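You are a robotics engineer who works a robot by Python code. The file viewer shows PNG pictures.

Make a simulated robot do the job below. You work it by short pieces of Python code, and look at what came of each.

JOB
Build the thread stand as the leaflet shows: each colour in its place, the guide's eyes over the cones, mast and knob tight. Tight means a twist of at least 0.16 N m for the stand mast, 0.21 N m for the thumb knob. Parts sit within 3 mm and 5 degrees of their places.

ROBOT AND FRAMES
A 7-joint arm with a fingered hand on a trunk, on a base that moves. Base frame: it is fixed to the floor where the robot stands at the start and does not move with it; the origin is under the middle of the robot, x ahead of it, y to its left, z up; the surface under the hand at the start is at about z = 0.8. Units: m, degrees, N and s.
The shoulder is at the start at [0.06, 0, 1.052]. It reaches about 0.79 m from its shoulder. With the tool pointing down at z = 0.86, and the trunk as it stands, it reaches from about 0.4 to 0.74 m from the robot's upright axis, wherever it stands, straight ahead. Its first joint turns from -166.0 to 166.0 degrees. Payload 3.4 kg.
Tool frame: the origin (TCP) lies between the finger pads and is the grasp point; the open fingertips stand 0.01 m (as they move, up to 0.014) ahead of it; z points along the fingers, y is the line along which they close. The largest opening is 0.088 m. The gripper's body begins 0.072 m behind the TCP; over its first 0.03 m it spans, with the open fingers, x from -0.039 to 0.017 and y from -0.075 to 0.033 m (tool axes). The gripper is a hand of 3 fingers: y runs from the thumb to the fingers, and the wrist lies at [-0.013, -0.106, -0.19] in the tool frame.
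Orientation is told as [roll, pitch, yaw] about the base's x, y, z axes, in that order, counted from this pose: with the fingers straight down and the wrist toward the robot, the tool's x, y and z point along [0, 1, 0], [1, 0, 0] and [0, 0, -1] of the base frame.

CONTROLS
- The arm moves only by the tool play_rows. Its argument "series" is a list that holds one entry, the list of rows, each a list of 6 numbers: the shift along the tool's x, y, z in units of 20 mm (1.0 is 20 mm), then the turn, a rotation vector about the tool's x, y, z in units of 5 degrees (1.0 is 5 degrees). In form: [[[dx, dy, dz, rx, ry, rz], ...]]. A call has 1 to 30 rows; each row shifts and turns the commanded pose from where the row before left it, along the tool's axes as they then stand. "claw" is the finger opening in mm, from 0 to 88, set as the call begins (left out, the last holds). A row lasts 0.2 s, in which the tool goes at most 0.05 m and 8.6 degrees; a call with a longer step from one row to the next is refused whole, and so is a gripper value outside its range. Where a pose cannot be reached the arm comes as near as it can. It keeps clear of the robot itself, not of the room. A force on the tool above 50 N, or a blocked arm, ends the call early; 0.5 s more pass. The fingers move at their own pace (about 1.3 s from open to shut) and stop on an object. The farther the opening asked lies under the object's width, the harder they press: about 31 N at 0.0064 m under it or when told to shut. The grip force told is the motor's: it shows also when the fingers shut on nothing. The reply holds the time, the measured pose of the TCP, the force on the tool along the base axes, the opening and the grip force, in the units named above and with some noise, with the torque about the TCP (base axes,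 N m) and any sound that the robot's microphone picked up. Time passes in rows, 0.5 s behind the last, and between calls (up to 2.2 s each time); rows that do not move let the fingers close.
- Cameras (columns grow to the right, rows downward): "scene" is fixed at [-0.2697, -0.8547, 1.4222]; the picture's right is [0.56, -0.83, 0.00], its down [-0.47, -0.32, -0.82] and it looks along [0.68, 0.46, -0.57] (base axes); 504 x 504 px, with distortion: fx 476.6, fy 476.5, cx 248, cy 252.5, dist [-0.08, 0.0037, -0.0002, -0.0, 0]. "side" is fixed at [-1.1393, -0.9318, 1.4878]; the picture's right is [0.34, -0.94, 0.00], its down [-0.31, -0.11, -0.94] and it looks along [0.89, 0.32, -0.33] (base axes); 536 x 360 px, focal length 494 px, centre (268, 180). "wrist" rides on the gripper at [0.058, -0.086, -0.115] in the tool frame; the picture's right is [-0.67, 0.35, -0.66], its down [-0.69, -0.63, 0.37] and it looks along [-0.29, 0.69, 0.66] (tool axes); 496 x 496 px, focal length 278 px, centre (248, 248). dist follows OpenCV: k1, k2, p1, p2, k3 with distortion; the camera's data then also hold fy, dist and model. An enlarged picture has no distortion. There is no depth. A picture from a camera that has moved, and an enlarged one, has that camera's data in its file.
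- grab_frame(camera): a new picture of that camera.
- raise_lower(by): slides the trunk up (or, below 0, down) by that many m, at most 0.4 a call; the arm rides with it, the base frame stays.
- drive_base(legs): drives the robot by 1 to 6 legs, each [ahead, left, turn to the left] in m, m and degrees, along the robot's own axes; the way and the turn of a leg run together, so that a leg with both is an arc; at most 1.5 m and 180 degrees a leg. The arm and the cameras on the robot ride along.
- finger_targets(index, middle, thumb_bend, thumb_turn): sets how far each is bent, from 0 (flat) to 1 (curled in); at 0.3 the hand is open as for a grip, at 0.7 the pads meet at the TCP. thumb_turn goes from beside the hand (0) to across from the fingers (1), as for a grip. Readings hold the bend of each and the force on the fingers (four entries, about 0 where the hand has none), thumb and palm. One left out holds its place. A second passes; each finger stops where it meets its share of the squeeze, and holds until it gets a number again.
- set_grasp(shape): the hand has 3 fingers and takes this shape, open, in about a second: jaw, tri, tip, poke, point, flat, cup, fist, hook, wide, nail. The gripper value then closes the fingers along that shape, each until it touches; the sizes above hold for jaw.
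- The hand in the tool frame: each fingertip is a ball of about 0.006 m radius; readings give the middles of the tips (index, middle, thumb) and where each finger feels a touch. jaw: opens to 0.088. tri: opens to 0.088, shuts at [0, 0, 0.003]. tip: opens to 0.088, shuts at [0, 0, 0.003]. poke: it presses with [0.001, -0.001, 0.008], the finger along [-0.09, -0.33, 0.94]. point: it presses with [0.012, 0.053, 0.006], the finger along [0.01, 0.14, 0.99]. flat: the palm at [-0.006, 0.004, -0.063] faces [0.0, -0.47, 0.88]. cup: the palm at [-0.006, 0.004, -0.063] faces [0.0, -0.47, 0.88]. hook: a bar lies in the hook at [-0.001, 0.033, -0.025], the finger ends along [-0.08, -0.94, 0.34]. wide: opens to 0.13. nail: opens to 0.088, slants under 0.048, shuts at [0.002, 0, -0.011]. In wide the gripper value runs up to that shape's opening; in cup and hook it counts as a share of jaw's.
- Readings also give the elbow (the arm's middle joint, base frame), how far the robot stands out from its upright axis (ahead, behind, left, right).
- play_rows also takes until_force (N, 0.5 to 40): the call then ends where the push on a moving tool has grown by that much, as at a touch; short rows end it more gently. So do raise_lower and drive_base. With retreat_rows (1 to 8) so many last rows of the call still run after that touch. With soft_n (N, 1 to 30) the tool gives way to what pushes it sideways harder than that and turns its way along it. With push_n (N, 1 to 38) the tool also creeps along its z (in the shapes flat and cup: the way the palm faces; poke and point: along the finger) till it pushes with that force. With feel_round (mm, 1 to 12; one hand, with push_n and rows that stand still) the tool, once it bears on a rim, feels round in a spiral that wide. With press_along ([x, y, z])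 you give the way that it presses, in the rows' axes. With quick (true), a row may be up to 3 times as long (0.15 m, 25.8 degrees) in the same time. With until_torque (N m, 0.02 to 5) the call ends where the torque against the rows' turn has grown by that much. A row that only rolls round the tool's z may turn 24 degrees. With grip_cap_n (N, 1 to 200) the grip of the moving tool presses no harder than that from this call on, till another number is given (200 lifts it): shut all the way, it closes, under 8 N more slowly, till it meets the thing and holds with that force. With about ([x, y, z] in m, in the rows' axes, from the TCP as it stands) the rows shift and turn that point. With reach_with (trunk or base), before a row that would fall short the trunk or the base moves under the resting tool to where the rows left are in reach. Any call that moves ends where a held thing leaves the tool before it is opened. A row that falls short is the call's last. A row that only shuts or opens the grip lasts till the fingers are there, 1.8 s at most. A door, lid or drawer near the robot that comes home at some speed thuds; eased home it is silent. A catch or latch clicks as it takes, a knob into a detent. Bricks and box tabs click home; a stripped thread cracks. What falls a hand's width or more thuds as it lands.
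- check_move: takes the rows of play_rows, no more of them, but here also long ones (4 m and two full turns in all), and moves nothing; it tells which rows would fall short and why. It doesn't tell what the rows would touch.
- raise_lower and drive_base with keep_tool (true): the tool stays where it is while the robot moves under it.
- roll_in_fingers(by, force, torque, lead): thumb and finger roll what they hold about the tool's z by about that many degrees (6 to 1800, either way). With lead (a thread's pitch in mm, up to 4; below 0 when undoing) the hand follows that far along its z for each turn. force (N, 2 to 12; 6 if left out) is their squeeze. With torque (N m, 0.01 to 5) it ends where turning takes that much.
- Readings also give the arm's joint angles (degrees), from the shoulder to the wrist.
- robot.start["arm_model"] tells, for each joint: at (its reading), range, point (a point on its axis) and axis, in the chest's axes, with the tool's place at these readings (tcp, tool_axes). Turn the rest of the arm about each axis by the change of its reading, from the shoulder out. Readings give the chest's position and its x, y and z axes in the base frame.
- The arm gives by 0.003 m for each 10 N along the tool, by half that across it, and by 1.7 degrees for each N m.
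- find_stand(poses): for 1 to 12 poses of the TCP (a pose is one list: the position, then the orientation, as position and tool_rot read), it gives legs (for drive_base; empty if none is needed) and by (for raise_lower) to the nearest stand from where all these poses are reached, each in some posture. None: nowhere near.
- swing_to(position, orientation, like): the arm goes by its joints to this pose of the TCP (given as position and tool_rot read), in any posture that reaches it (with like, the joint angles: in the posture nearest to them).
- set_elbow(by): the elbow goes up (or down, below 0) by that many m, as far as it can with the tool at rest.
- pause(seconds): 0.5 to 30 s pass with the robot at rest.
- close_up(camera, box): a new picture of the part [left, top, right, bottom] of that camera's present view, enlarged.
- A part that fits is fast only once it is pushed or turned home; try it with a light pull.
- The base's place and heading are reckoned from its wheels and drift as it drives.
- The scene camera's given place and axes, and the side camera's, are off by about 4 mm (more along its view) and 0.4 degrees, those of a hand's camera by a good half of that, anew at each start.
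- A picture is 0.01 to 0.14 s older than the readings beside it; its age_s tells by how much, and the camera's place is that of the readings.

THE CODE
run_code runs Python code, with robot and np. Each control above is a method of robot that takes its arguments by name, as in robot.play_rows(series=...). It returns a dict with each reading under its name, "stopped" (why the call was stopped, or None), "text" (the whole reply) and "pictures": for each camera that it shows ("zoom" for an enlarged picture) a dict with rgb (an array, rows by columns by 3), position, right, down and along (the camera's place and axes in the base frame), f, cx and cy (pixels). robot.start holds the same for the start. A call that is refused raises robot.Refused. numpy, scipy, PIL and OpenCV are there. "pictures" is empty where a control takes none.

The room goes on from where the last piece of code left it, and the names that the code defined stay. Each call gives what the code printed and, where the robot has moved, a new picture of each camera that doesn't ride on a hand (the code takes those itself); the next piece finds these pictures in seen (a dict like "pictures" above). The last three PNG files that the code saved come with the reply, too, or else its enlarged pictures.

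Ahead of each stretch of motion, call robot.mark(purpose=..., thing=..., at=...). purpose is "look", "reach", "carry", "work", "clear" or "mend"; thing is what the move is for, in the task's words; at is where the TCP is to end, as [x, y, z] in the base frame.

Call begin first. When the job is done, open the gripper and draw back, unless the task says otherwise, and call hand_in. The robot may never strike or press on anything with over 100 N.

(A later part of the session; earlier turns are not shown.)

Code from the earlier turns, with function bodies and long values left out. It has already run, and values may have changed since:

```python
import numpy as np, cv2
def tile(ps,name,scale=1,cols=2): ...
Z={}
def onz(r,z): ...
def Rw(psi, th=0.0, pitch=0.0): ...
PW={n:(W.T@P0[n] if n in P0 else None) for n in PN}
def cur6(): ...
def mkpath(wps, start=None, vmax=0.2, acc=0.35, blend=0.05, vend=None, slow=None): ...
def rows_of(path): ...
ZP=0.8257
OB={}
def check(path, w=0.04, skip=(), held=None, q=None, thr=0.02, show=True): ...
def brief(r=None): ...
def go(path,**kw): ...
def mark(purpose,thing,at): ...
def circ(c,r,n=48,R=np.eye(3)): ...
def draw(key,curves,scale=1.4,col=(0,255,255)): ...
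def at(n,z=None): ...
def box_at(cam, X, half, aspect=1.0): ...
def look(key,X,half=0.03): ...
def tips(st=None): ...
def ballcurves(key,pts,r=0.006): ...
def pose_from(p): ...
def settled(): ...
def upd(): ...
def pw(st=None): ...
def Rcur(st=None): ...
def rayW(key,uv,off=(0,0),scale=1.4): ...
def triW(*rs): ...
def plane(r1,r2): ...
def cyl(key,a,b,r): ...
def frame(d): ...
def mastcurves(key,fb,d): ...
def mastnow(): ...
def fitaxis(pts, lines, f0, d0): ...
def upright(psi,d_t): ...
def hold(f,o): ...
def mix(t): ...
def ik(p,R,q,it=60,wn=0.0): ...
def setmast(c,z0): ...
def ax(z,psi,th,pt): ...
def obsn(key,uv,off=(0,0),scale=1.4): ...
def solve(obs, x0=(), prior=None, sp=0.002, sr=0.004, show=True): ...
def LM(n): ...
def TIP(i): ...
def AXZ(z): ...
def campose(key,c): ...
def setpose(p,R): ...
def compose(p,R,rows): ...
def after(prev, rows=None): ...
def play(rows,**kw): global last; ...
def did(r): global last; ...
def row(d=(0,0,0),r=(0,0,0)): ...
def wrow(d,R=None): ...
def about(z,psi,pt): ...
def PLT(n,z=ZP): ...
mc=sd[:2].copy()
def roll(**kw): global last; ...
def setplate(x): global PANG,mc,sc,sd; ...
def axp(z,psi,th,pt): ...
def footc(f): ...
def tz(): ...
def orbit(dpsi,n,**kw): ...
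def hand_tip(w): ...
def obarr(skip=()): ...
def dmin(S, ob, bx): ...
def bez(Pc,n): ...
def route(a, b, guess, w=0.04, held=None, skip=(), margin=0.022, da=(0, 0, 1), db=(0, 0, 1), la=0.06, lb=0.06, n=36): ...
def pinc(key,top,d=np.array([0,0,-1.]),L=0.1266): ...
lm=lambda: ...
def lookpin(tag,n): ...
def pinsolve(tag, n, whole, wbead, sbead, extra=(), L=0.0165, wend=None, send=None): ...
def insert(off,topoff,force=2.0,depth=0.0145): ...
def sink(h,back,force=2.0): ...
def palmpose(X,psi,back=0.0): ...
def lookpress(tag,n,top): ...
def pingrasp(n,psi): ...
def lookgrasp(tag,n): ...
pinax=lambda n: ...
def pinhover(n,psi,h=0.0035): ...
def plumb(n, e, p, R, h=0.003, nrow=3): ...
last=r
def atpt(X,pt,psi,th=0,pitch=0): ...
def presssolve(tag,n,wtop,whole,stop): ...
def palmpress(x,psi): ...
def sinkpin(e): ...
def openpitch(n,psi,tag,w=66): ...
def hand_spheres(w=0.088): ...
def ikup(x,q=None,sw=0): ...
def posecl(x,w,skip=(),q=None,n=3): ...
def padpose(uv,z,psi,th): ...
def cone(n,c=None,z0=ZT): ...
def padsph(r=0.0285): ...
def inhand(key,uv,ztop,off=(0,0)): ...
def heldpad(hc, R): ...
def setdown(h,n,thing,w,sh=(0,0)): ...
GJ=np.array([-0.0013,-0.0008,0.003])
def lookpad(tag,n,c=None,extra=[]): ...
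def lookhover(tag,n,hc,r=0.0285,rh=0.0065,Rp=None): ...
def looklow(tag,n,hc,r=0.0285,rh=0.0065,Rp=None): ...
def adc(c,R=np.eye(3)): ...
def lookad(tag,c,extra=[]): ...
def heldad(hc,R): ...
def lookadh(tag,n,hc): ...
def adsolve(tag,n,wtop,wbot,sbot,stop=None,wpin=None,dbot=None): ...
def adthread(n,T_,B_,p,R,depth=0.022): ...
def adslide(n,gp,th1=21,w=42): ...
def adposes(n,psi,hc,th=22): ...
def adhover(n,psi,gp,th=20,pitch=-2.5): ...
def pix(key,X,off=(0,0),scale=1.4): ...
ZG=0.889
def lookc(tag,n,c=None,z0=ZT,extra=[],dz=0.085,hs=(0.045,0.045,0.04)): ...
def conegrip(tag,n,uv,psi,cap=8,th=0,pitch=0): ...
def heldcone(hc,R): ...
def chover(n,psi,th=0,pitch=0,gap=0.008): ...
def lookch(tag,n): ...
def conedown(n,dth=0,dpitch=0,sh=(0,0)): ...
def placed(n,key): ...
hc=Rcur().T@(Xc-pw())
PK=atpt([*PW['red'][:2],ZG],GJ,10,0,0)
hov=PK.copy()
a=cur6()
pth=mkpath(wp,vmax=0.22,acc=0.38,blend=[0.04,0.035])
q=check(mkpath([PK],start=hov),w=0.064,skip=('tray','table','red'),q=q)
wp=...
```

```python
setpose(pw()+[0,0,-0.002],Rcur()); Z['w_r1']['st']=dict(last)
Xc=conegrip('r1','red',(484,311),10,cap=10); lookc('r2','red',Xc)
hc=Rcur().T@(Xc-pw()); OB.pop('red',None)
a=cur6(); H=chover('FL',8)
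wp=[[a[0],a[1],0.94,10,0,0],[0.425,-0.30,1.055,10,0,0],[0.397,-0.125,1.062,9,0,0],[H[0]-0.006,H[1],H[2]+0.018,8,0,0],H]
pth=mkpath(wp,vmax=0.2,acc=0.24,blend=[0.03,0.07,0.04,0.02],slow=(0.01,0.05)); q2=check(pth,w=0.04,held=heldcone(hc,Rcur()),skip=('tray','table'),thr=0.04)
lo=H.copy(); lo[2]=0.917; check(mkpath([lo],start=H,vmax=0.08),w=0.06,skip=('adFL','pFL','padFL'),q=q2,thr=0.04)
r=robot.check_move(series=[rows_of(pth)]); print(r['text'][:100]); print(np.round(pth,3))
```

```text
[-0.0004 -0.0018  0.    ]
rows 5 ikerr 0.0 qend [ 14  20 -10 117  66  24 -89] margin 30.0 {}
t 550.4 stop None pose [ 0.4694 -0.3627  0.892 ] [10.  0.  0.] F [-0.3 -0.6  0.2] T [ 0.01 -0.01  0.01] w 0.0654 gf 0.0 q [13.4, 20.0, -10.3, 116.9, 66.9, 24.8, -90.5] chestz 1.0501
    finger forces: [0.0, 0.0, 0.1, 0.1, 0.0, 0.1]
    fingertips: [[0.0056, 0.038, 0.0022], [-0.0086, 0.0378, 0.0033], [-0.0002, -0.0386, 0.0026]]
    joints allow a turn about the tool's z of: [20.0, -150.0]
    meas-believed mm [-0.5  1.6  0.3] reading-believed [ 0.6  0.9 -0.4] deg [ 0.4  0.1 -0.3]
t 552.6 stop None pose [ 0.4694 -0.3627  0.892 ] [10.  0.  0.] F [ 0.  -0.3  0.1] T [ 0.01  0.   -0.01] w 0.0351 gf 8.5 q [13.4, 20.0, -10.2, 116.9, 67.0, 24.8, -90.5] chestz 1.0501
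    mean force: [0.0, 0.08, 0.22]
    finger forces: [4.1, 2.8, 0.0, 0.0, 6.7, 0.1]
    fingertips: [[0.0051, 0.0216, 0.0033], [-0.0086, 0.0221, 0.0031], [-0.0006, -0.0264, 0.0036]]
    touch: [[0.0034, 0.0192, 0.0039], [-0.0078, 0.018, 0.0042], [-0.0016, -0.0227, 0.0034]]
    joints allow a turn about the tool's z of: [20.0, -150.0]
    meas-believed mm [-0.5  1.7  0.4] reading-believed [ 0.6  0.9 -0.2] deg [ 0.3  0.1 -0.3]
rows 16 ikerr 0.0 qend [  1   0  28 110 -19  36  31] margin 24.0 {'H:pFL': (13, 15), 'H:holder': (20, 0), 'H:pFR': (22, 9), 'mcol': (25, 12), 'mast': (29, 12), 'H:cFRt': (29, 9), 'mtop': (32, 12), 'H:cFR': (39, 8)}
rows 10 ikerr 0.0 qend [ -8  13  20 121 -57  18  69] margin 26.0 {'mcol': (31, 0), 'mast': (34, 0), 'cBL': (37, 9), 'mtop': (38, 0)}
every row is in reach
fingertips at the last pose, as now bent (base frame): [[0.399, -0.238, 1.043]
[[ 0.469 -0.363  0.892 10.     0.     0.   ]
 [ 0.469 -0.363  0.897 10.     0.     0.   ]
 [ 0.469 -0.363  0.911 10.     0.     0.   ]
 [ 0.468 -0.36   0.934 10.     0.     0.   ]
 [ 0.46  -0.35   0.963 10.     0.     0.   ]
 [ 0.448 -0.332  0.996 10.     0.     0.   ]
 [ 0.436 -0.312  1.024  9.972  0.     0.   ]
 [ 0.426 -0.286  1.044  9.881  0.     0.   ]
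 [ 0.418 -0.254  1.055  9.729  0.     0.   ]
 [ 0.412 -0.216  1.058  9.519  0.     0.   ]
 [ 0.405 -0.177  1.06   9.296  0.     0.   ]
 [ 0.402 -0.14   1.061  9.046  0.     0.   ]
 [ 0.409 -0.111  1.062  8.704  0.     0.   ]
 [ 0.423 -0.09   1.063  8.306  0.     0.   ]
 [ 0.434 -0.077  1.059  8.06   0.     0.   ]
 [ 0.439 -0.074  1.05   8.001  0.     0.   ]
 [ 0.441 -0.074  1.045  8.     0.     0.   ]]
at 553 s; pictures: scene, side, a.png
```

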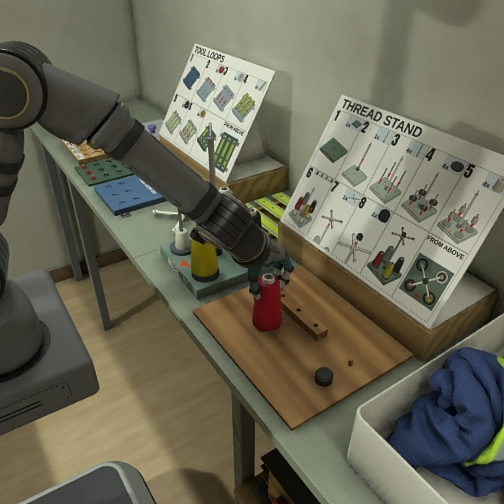

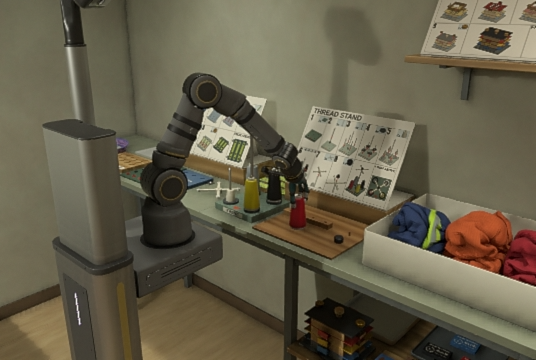

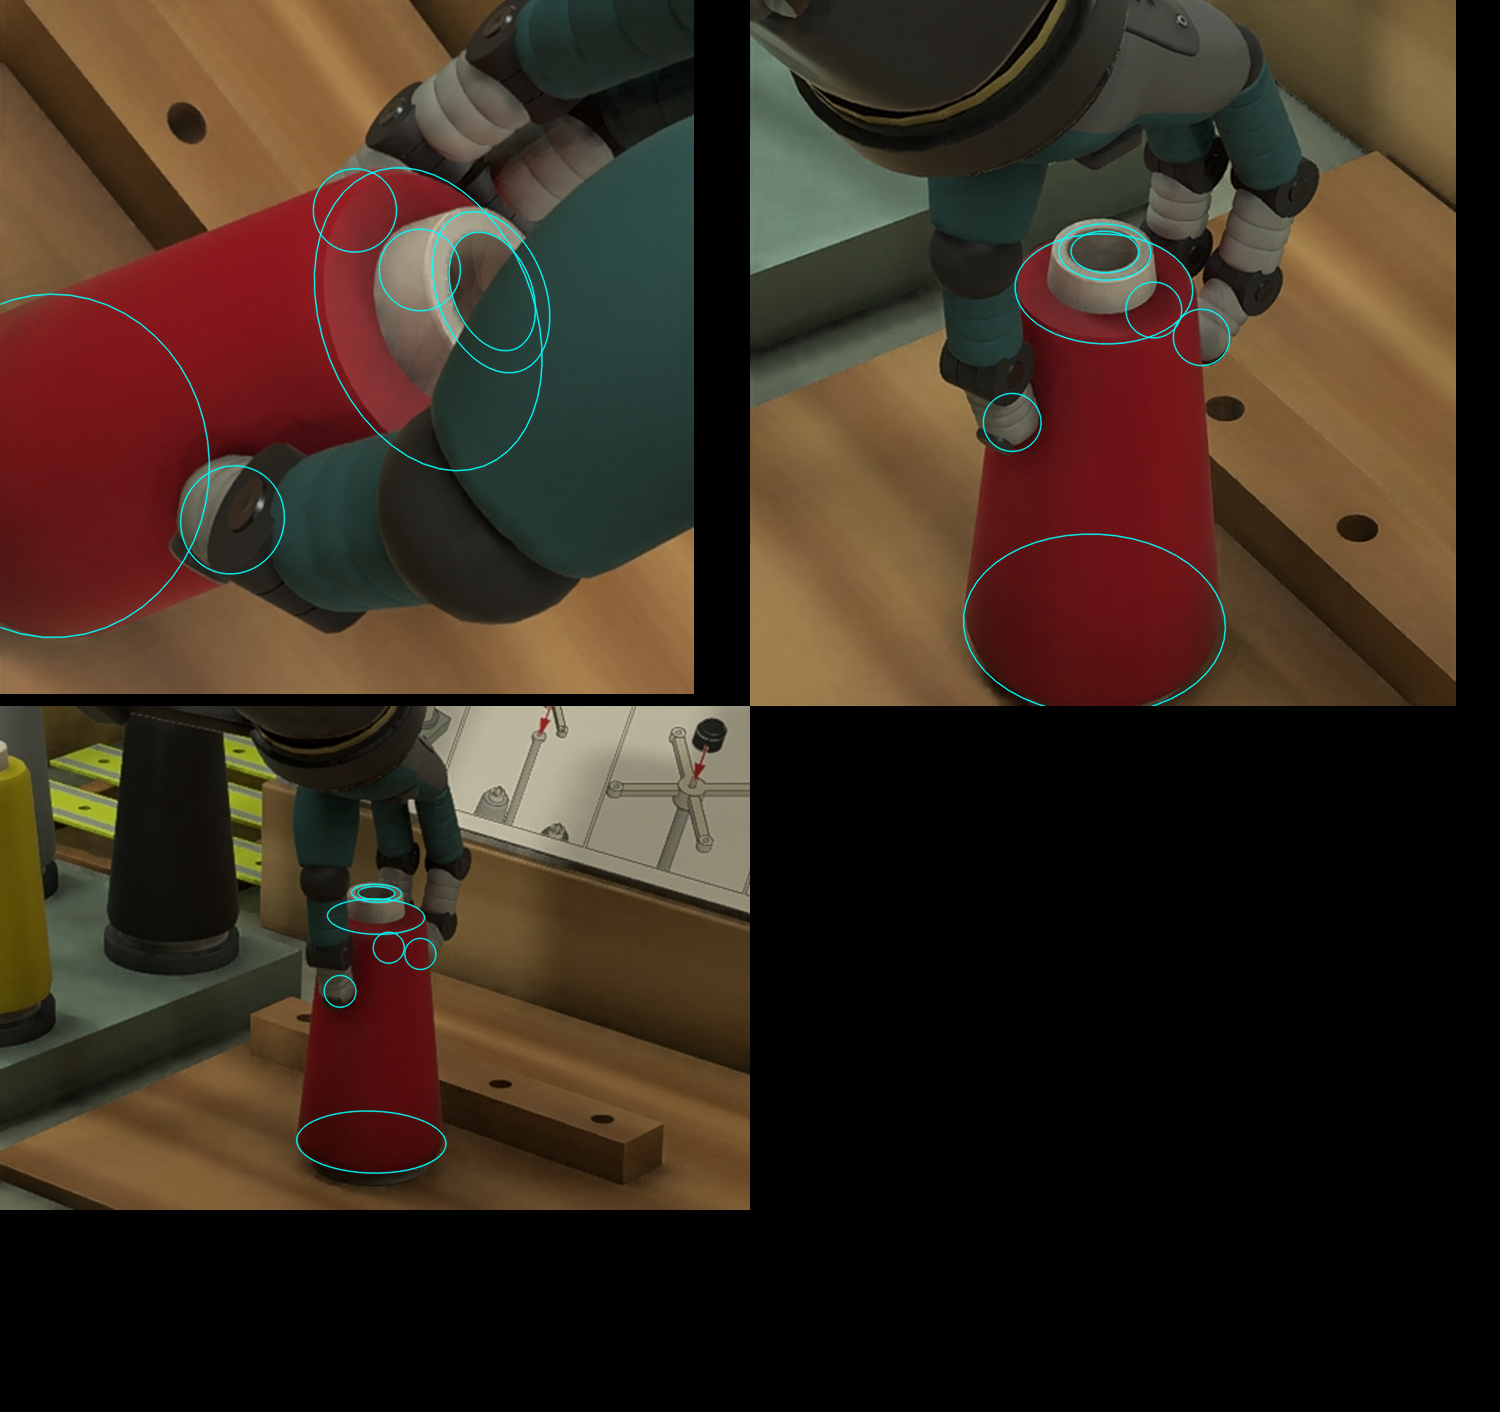

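```python
mark('carry','red cone',[*PW['FL'][:2],0.917]); go(pth,claw=0,grip_cap_n=10); lookch('r3','FL')
```

```text
t 556.5 stop None pose [ 0.441  -0.0744  1.0455] [8. 0. 0.] F [ 0.1  0.1 -0.9] T [ 0.02  0.04 -0.03] w 0.0349 gf 10.0 q [2.4, -0.8, 29.3, 111.1, -18.8, 35.2, 30.8] chestz 1.0501
    finger forces: [5.8, 3.6, 0.0, 0.0, 8.8, 0.1]
    fingertips: [[0.0051, 0.0216, 0.0033], [-0.0091, 0.0217, 0.0025], [-0.0006, -0.0264, 0.0036]]
    touch: [[0.0031, 0.0191, 0.0037], [-0.0079, 0.0187, 0.0027], [-0.0007, -0.0225, 0.0024]]
    joints allow a turn about the tool's z of: [110.0, -150.0]
    meas-believed mm [-3.7  0.9 -0.2] reading-believed [-2.8  0.7 -1.3] deg [ 0.4 -0.  -0.4]
at 557 s; pictures: scene, side, a.png
```

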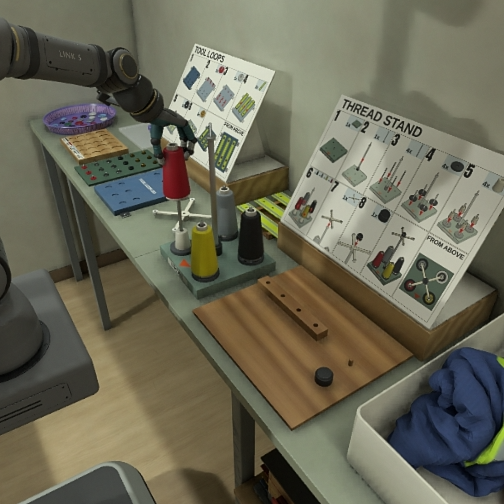

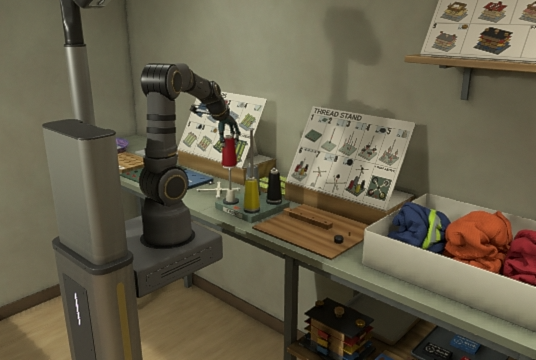

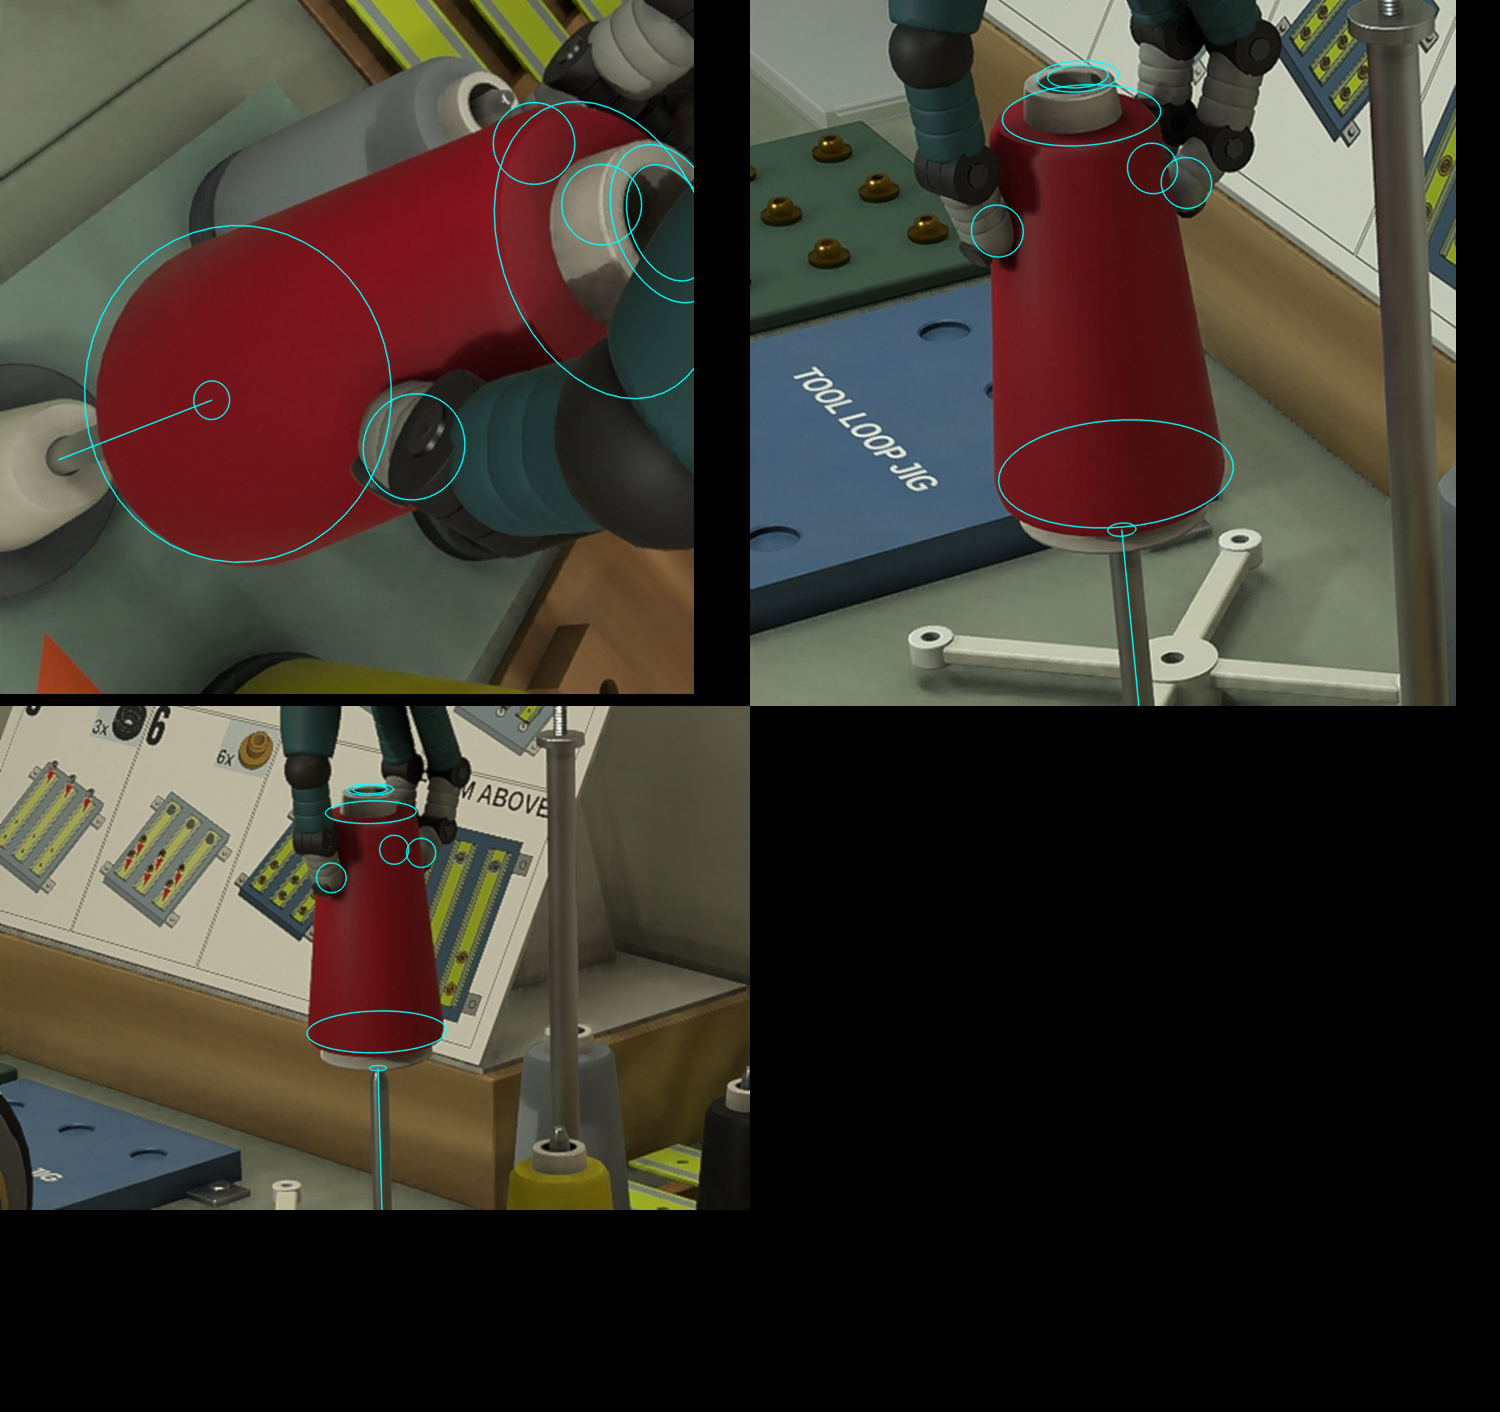

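```python
setpose(pw()+[-0.0008,0,0],Rcur())
conedown('FL',sh=(0.0,0.0))
lookc('r4','FL',PW['FL'],ZP+0.008,dz=0.055,hs=(0.055,0.05,0.045))
```

```text
t 559.2 stop None pose [ 0.441  -0.0744  0.9315] [8. 0. 0.] F [ 0.3  0.  -1. ] T [-0.02 -0.01 -0.01] w 0.0349 gf 9.7 q [-5.4, 11.0, 23.2, 121.1, -51.7, 19.6, 63.4] chestz 1.0501
    finger forces: [5.7, 3.5, 0.0, 0.1, 8.6, 0.0]
    fingertips: [[0.0051, 0.0216, 0.0033], [-0.0091, 0.0217, 0.0025], [-0.0006, -0.0264, 0.0036]]
    touch: [[0.0044, 0.0192, 0.0039], [-0.008, 0.0183, 0.0029], [-0.0008, -0.0229, 0.0029]]
    joints allow a turn about the tool's z of: [150.0, 0.0]
    meas-believed mm [-1.4  3.   0. ] reading-believed [-2.3  2.4 -0.5] deg [ 0.3  0.1 -0.3]
t 561.3 stop stopped in row 7: the force on the tool changed by as much as was asked; the commanded pose now lies on the row's line, as far along as the tool got pose [ 0.4433 -0.0756  0.9175] [ 8.  -0.1 -0. ] F [-0.7 -0.5  0.8] T [ 0.01  0.01 -0.02] w 0.0353 gf 10.0 q [-7.9, 13.0, 20.6, 121.4, -57.9, 18.2, 69.5] chestz 1.05
    finger forces: [5.8, 3.5, 0.1, 0.0, 9.3, 0.0]
    fingertips: [[0.0051, 0.0216, 0.0033], [-0.0091, 0.0217, 0.0025], [-0.0006, -0.0264, 0.0036]]
    touch: [[0.0033, 0.0186, 0.0039], [-0.0085, 0.0187, 0.0028], [-0.0013, -0.0234, 0.0034]]
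    joints allow a turn about the tool's z of: [150.0, -10.0]
    stopped in row 7: the force on the tool changed by as much as was asked; the commanded pose now lies on the row's line, as far along as the tool got
    meas-believed mm [-1.4  3.   0. ] reading-believed [-2.4  3.2  0.6] deg [ 0.3  0.1 -0.3]
down 14.0 top z 0.9455110544780745
at 561 s; pictures: scene, side, a.png
```

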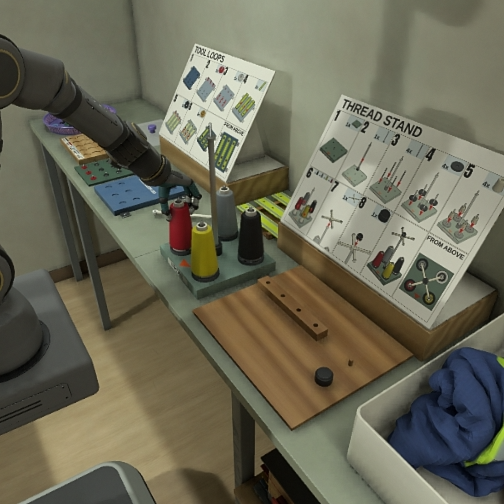

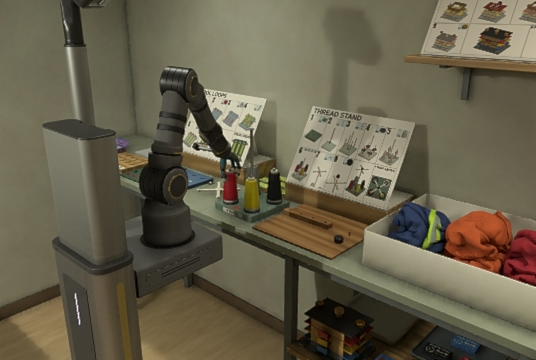

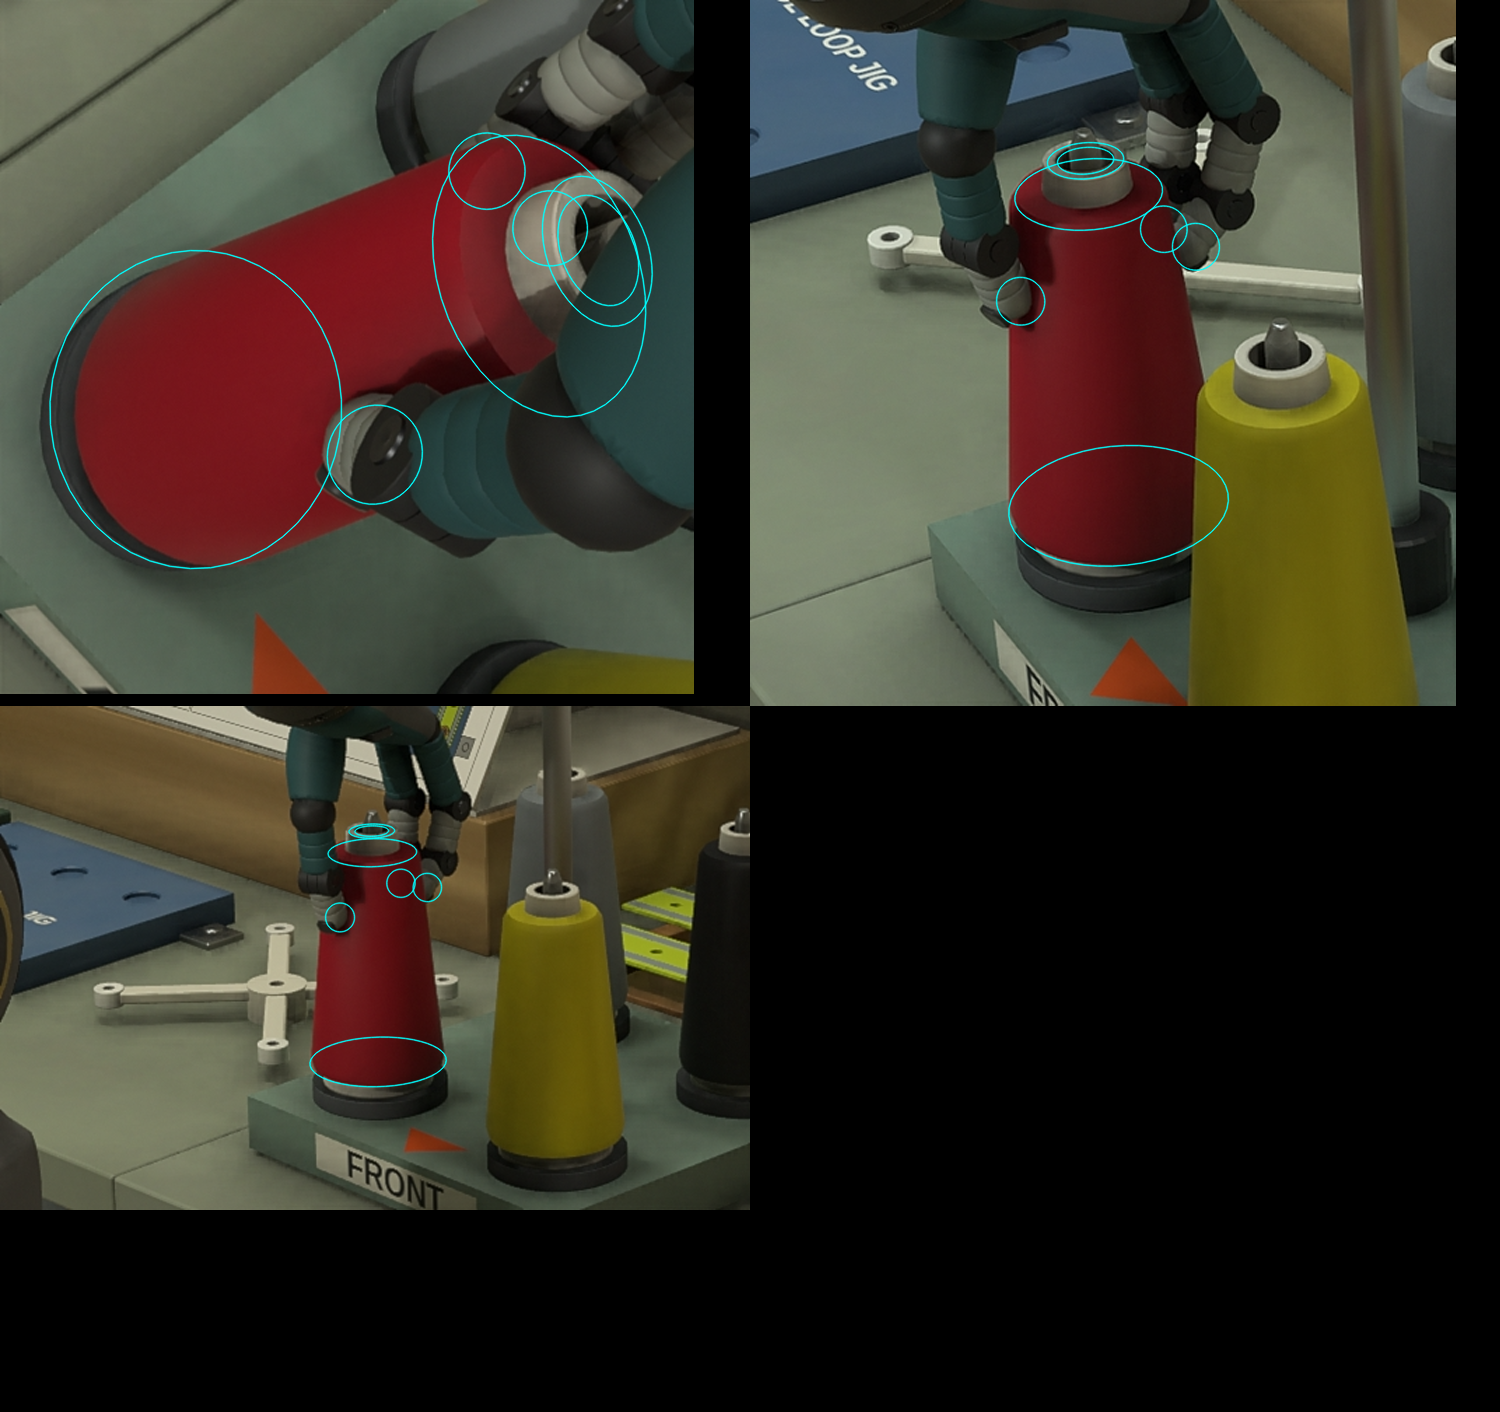

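```python
setpose(np.array([0.4413,-0.0746,pw()[2]]),Rcur())
placed('FL','cFL')
print({k:np.round(PW[k],4) for k in PW})
GH=np.array([0.5209,0.0796,0.8164])
GG=np.array([-0.0015,0.0008,0.003])
PK=atpt([*GH[:2],0.8118],GG,1.7,0,0); hov=PK.copy(); hov[2]=0.845
a=cur6()
wp=[[a[0],a[1]+0.002,1.0,8,0,0],[hov[0]-0.012,hov[1]-0.022,0.965,3,0,0],hov]
pth=mkpath(wp,vmax=0.22,acc=0.38,blend=[0.04,0.06]); q=check(pth,w=0.064,skip=('tray','table'),thr=0.035); print(np.round(pth,3))
gk=[k for k in OB if k.startswith('ge') or k=='ghub']
q=check(mkpath([PK],start=hov),w=0.064,skip=['tray','table']+gk,q=q,thr=0.04)
for psi in (-2,-92):
  for z in (1.11,1.14):
    x=atpt([*mc,z],GG,psi,0,0); q_,c=ikup(x); print(psi,z,np.round(q_),c)
```

```text
{'FL': array([ 0.4404, -0.0758,  0.8257]), 'BL': array([ 0.5499, -0.0793,  0.8257]), 'BR': array([ 0.5464, -0.1889,  0.8257]), 'FR': array([ 0.4368, -0.1853,  0.8257]), 'stud': array([ 0.4933, -0.1323,  0.8396]), 'cFL': array([ 0.3897, -0.0375,  0.8257]), 'cFR': array([ 0.3895, -0.2265,  0.8258]), 'cBR': array([ 0.5785, -0.2266,  0.8258]), 'bFL': array([ 0.3896, -0.0374,  0.8027]), 'bFR': array([ 0.3925, -0.2232,  0.8001]), 'tFL': array([ 0.3703, -0.2507,  0.8069]), 'hub': array([0.5209, 0.0796, 0.8164]), 'e1': array([0.4645, 0.1327, 0.8164]), 'e2': array([0.5738, 0.1359, 0.8164]), 'e3': array([0.5775, 0.0264, 0.8164]), 'e4': array([0.468 , 0.0231, 0.8163]), 'adA': array([ 0.4063, -0.2993,  0.8484]), 'adB': array([ 0.4696, -0.2802,  0.8484]), 'padA': array([ 0.4046, -0.3718,  0.8166]), 'pin1': array([ 0.5296, -0.2801,  0.9539]), 'pin2': array([ 0.5296, -0.3298,  0.9539]), 'pin3': array([ 0.5291, -0.3801,  0.9539]), 'pin4': array([ 0.5292, -0.43  ,  0.9539]), 'yel': array([ 0.5989, -0.2964,  0.9199]), 'blk': array([ 0.599 , -0.3716,  0.9199]), 'red':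 array([ 0.4692, -0.3627,  0.92  ]), 'pb3': array([ 0.5292, -0.3802,  0.8273]), 'pb4': array([ 0.5295, -0.4297,  0.8273]), 'adC': array([ 0.4071, -0.4477,  0.8484]), 'adD': array([ 0.5425, -0.4749,  0.8484]), 'padB': array([ 0.4591, -0.4475,  0.8166]), 'gry': array([ 0.5997, -0.5225,  0.9199]), 'padC': array([ 0.4047, -0.5235,  0.8166]), 'knob': array([ 0.4693, -0.5245,  0.8268]), 'padD': array([ 0.591 , -0.4297,  0.8166]), 'mfoot': array([ 0.5296, -0.5241,  0.8326]), 'mtip': array([ 0.5296, -0.5241,  1.103 ]), 'mcol': array([ 0.5296, -0.5241,  1.0776]), 'pb1': array([ 0.5287, -0.2799,  0.8273]), 'pb2': array([ 0.5298, -0.3302,  0.8272])}
rows 12 ikerr 0.0 qend [-30  52  16  75 -62  38  81] margin 26.0 {'cFL': (4, 0), 'cFLt': (13, 0), 'pFL': (15, 0), 'ge30.35': (23, 11), 'ge20.35': (23, 11), 'ge30.55': (24, 11), 'ge20.55': (25, 11), 'ge10.35': (27, 11), 'ge40.35': (28, 11), 'ge10.55': (29, 11), 'ghub': (29, 11), 'ge40.55': (31, 11), 'ge30.78': (32, 11), 'ge20.78': (33, 11), 'mast': (34, 0)}
[[ 0.441 -0.075  0.918  8.039 -0.142 -0.043]
 [ 0.441 -0.074  0.925  8.035 -0.13  -0.039]
 [ 0.441 -0.074  0.947  8.025 -0.091 -0.028]
 [ 0.442 -0.071  0.976  7.934 -0.04  -0.012]
 [ 0.448 -0.059  0.991  7.466 -0.009 -0.003]
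 [ 0.46  -0.035  0.99   6.574  0.     0.   ]
 [ 0.478 -0.     0.981  5.26   0.     0.   ]
 [ 0.495  0.033  0.968  3.985  0.     0.   ]
 [ 0.507  0.056  0.944  3.036  0.     0.   ]
 [ 0.514  0.069  0.91   2.406  0.     0.   ]
 [ 0.517  0.076  0.874  2.013  0.     0.   ]
 [ 0.519  0.08   0.852  1.778  0.     0.   ]
 [ 0.52   0.081  0.845  1.7    0.     0.   ]]
rows 3 ikerr 0.0 qend [-32  55  13  75 -64  35  84] margin 63.0 {}
-2 1.11 [-19.   5.  -1.  92. -16.  49.  27.] 9.03218170501087e-25
-2 1.14 [-19.   5.  -1.  87. -15.  54.  25.] 7.668467092633145e-27
-92 1.11 [-27.  43.  -0.  37. -35. 115. 108.] 1.3176348161474103e-07
-92 1.14 [141. -47. 142.  30. -11. 115.  97.] 0.10407354366842453
at 561 s; pictures: none, as the robot has not moved
```

```python
mark('clear','red cone',pw()); play([row()],claw=64)
mark('reach','guide',PK); go(pth,claw=56)
def guidec(c,ang,R=np.eye(3)):
    out=[circ(c,0.012,R=R),circ(c,0.0033,R=R),circ(c-R@[0,0,0.015],0.012,R=R)]
    for k in range(4):
        t=np.radians(ang+90*k); d=R@[np.cos(t),np.sin(t),0]; n_=R@[-np.sin(t),np.cos(t),0]
        out+=[circ(c+0.0775*d,0.0065,R=R),circ(c+0.0775*d,0.0025,R=R)]+[np.array([c+0.012*d+s*0.004*n_,c+0.071*d+s*0.004*n_]) for s in(-1,1)]
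    return out
def lookg(tag,c,ang,R=np.eye(3),hs=(0.04,0.05,0.05),extra=[]):
    for k,h in zip('wsd',hs): look(k+'_'+tag,c,h)
    look('w2_'+tag,c,0.11)
    tile([draw(k+'_'+tag,guidec(c,ang,R)+extra+ballcurves(k+'_'+tag,tips())) for k in ('w','s','d','w2')],'a.png')
lookg('u1',GH,46.7)
```

```text
t 562.6 stop None pose [ 0.4413 -0.0746  0.9175] [ 8.  -0.1 -0. ] F [ 0.4  0.1 -0.1] T [-0.02  0.01  0.01] w 0.0635 gf 0.1 q [-8.0, 13.1, 20.4, 121.5, -58.2, 18.1, 70.0] chestz 1.0501
    mean force: [-0.03, -0.03, 0.27]
    finger forces: [0.0, 0.0, 0.0, 0.1, 0.0, 0.0]
    fingertips: [[0.0059, 0.0375, 0.0041], [-0.0093, 0.0367, 0.0029], [0.0003, -0.0393, 0.003]]
    joints allow a turn about the tool's z of: [150.0, -10.0]
    meas-believed mm [ 0.5  2.1 -0.5] reading-believed [-0.6  2.2  0.1] deg [ 0.3  0.2 -0.4]
t 565.5 stop None pose [0.5201 0.0811 0.845 ] [1.7 0.  0. ] F [-0.9 -0.5  0.6] T [-0.03 -0.01  0.01] w 0.0563 gf 0.1 q [-30.4, 51.5, 15.6, 75.4, -61.6, 37.2, 80.8] chestz 1.0507
    finger forces: [0.0, 0.0, 0.2, 0.1, 0.0, 0.1]
    fingertips: [[0.005, 0.0344, 0.0032], [-0.0093, 0.0347, 0.0032], [-0.0005, -0.0341, 0.0034]]
    joints allow a turn about the tool's z of: [50.0, -100.0]
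    meas-believed mm [-2.   3.1  0.1] reading-believed [-0.8  4.6  2.2] deg [ 0.1  0.1 -0.2]
at 566 s; pictures: scene, side, a.png
```

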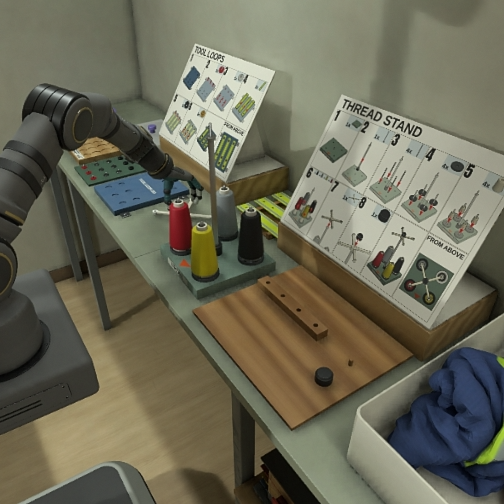

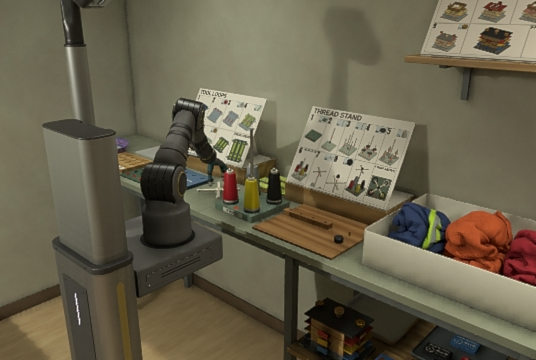

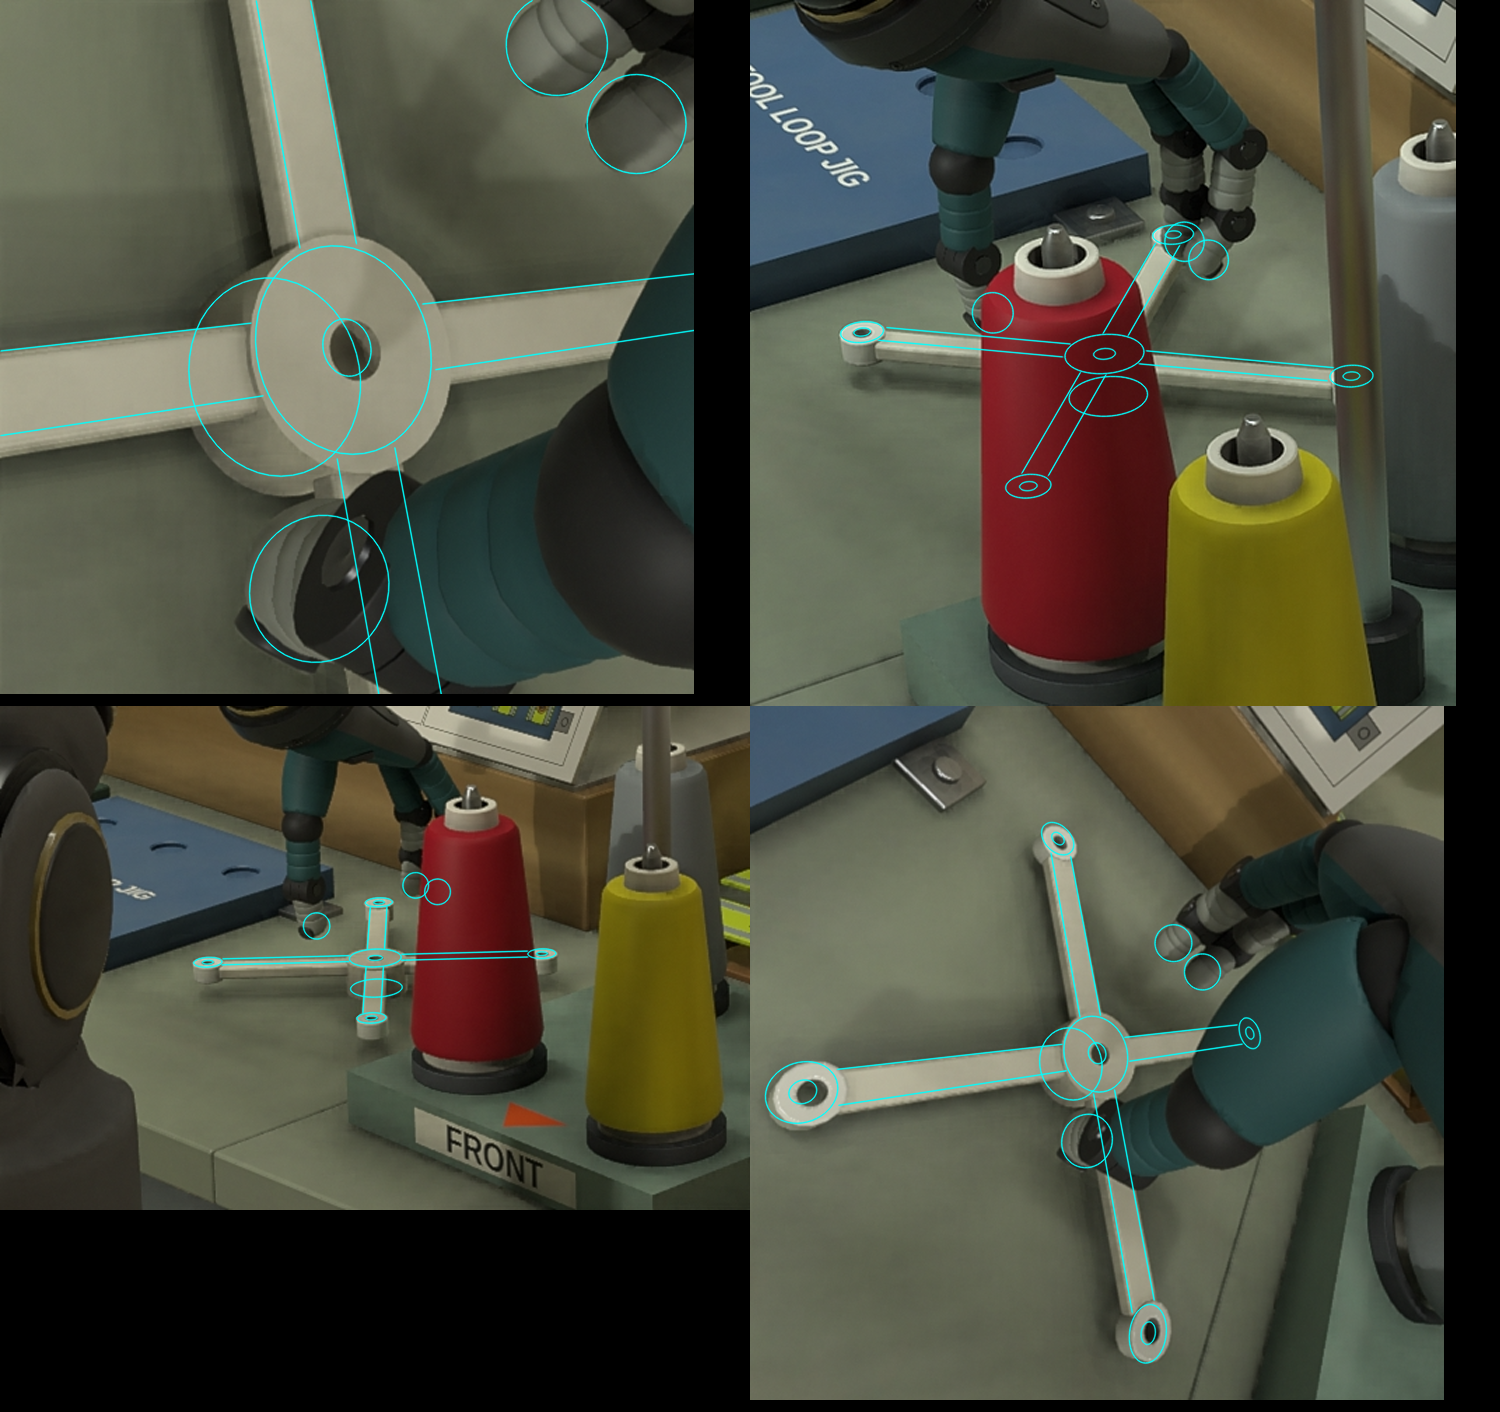

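```python
X=onz(rayW('w_u1',(355,350)),0.8164); print(X-GH)
for uv in ((1059,840),(806,1092),(1151,1334)): 
    e=onz(rayW('w2_u1',uv,(750,706)),0.8164); d=e-X; print(np.round(d,4),np.hypot(*d[:2]),np.degrees(np.arctan2(d[1],d[0]))%90)
Xc=GH+0.9*(X-GH); GG=np.array([-0.0017,-0.002,0.003])
PK=atpt([*Xc[:2],0.8122],GG,1.7,0,0); mid=PK.copy(); mid[2]+=0.016
go(mkpath([mid,PK],vmax=0.07,acc=0.2,blend=0.006))
play([row()],claw=0,grip_cap_n=7)
def guidec(c,ang,R=np.eye(3)):
    out=[circ(c,0.0135,R=R),circ(c,0.0034,R=R),circ(c-R@[0,0,0.015],0.0135,R=R)]
    for k in range(4):
        t=np.radians(ang+90*k); d=R@[np.cos(t),np.sin(t),0]
        out+=[circ(c+0.0775*d,0.007,R=R),circ(c+0.0775*d,0.0025,R=R)]
    return out
lookg('u2',Xc,46.7)
```

```text
[ 0.0004 -0.001   0.    ]
[0.0526 0.0568 0.    ] 0.07739591859310403 47.21588345973313
[-0.0565  0.0537  0.    ] 0.07796596096436112 46.492584465795744
[-0.0534 -0.0564  0.    ] 0.07764138812413866 46.56791515830318
t 566.8 stop None pose [0.5233 0.0805 0.8152] [1.7 0.  0. ] F [0.3 0.  0.5] T [0.01 0.   0.  ] w 0.0563 gf 0.1 q [-30.4, 55.8, 15.4, 73.9, -65.6, 35.6, 84.4] chestz 1.0506
    finger forces: [0.0, 0.1, 0.0, 0.0, 0.0, 0.0]
    fingertips: [[0.005, 0.0344, 0.0032], [-0.0093, 0.0347, 0.0032], [-0.0005, -0.0341, 0.0034]]
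    joints allow a turn about the tool's z of: [40.0, -100.0]
    meas-believed mm [-1.6  2.4 -0.3] reading-believed [-1.4  3.4  1.1] deg [-0.   0.2 -0.2]
t 568.9 stop None pose [0.5233 0.0805 0.8152] [1.7 0.  0. ] F [ 0.4 -0.   0.4] T [ 0.04 -0.03 -0.02] w 0.0221 gf 5.0 q [-30.4, 55.7, 15.4, 73.9, -65.6, 35.6, 84.4] chestz 1.0506
    mean force: [0.07, 0.24, 0.05]
    finger forces: [3.7, 2.9, 0.1, 0.1, 6.0, 0.1]
    fingertips: [[0.0048, 0.0168, 0.0038], [-0.0089, 0.0165, 0.0036], [0.0005, -0.021, 0.0032]]
    touch: [[0.0076, 0.0129, 0.0042], [-0.0118, 0.014, 0.0034], [-0.0012, -0.0175, 0.0031]]
    joints allow a turn about the tool's z of: [40.0, -100.0]
    meas-believed mm [-1.6  2.4 -0.1] reading-believed [-1.4  3.5  1.2] deg [ 0.   0.2 -0.2]
at 569 s; pictures: scene, side, a.png
```

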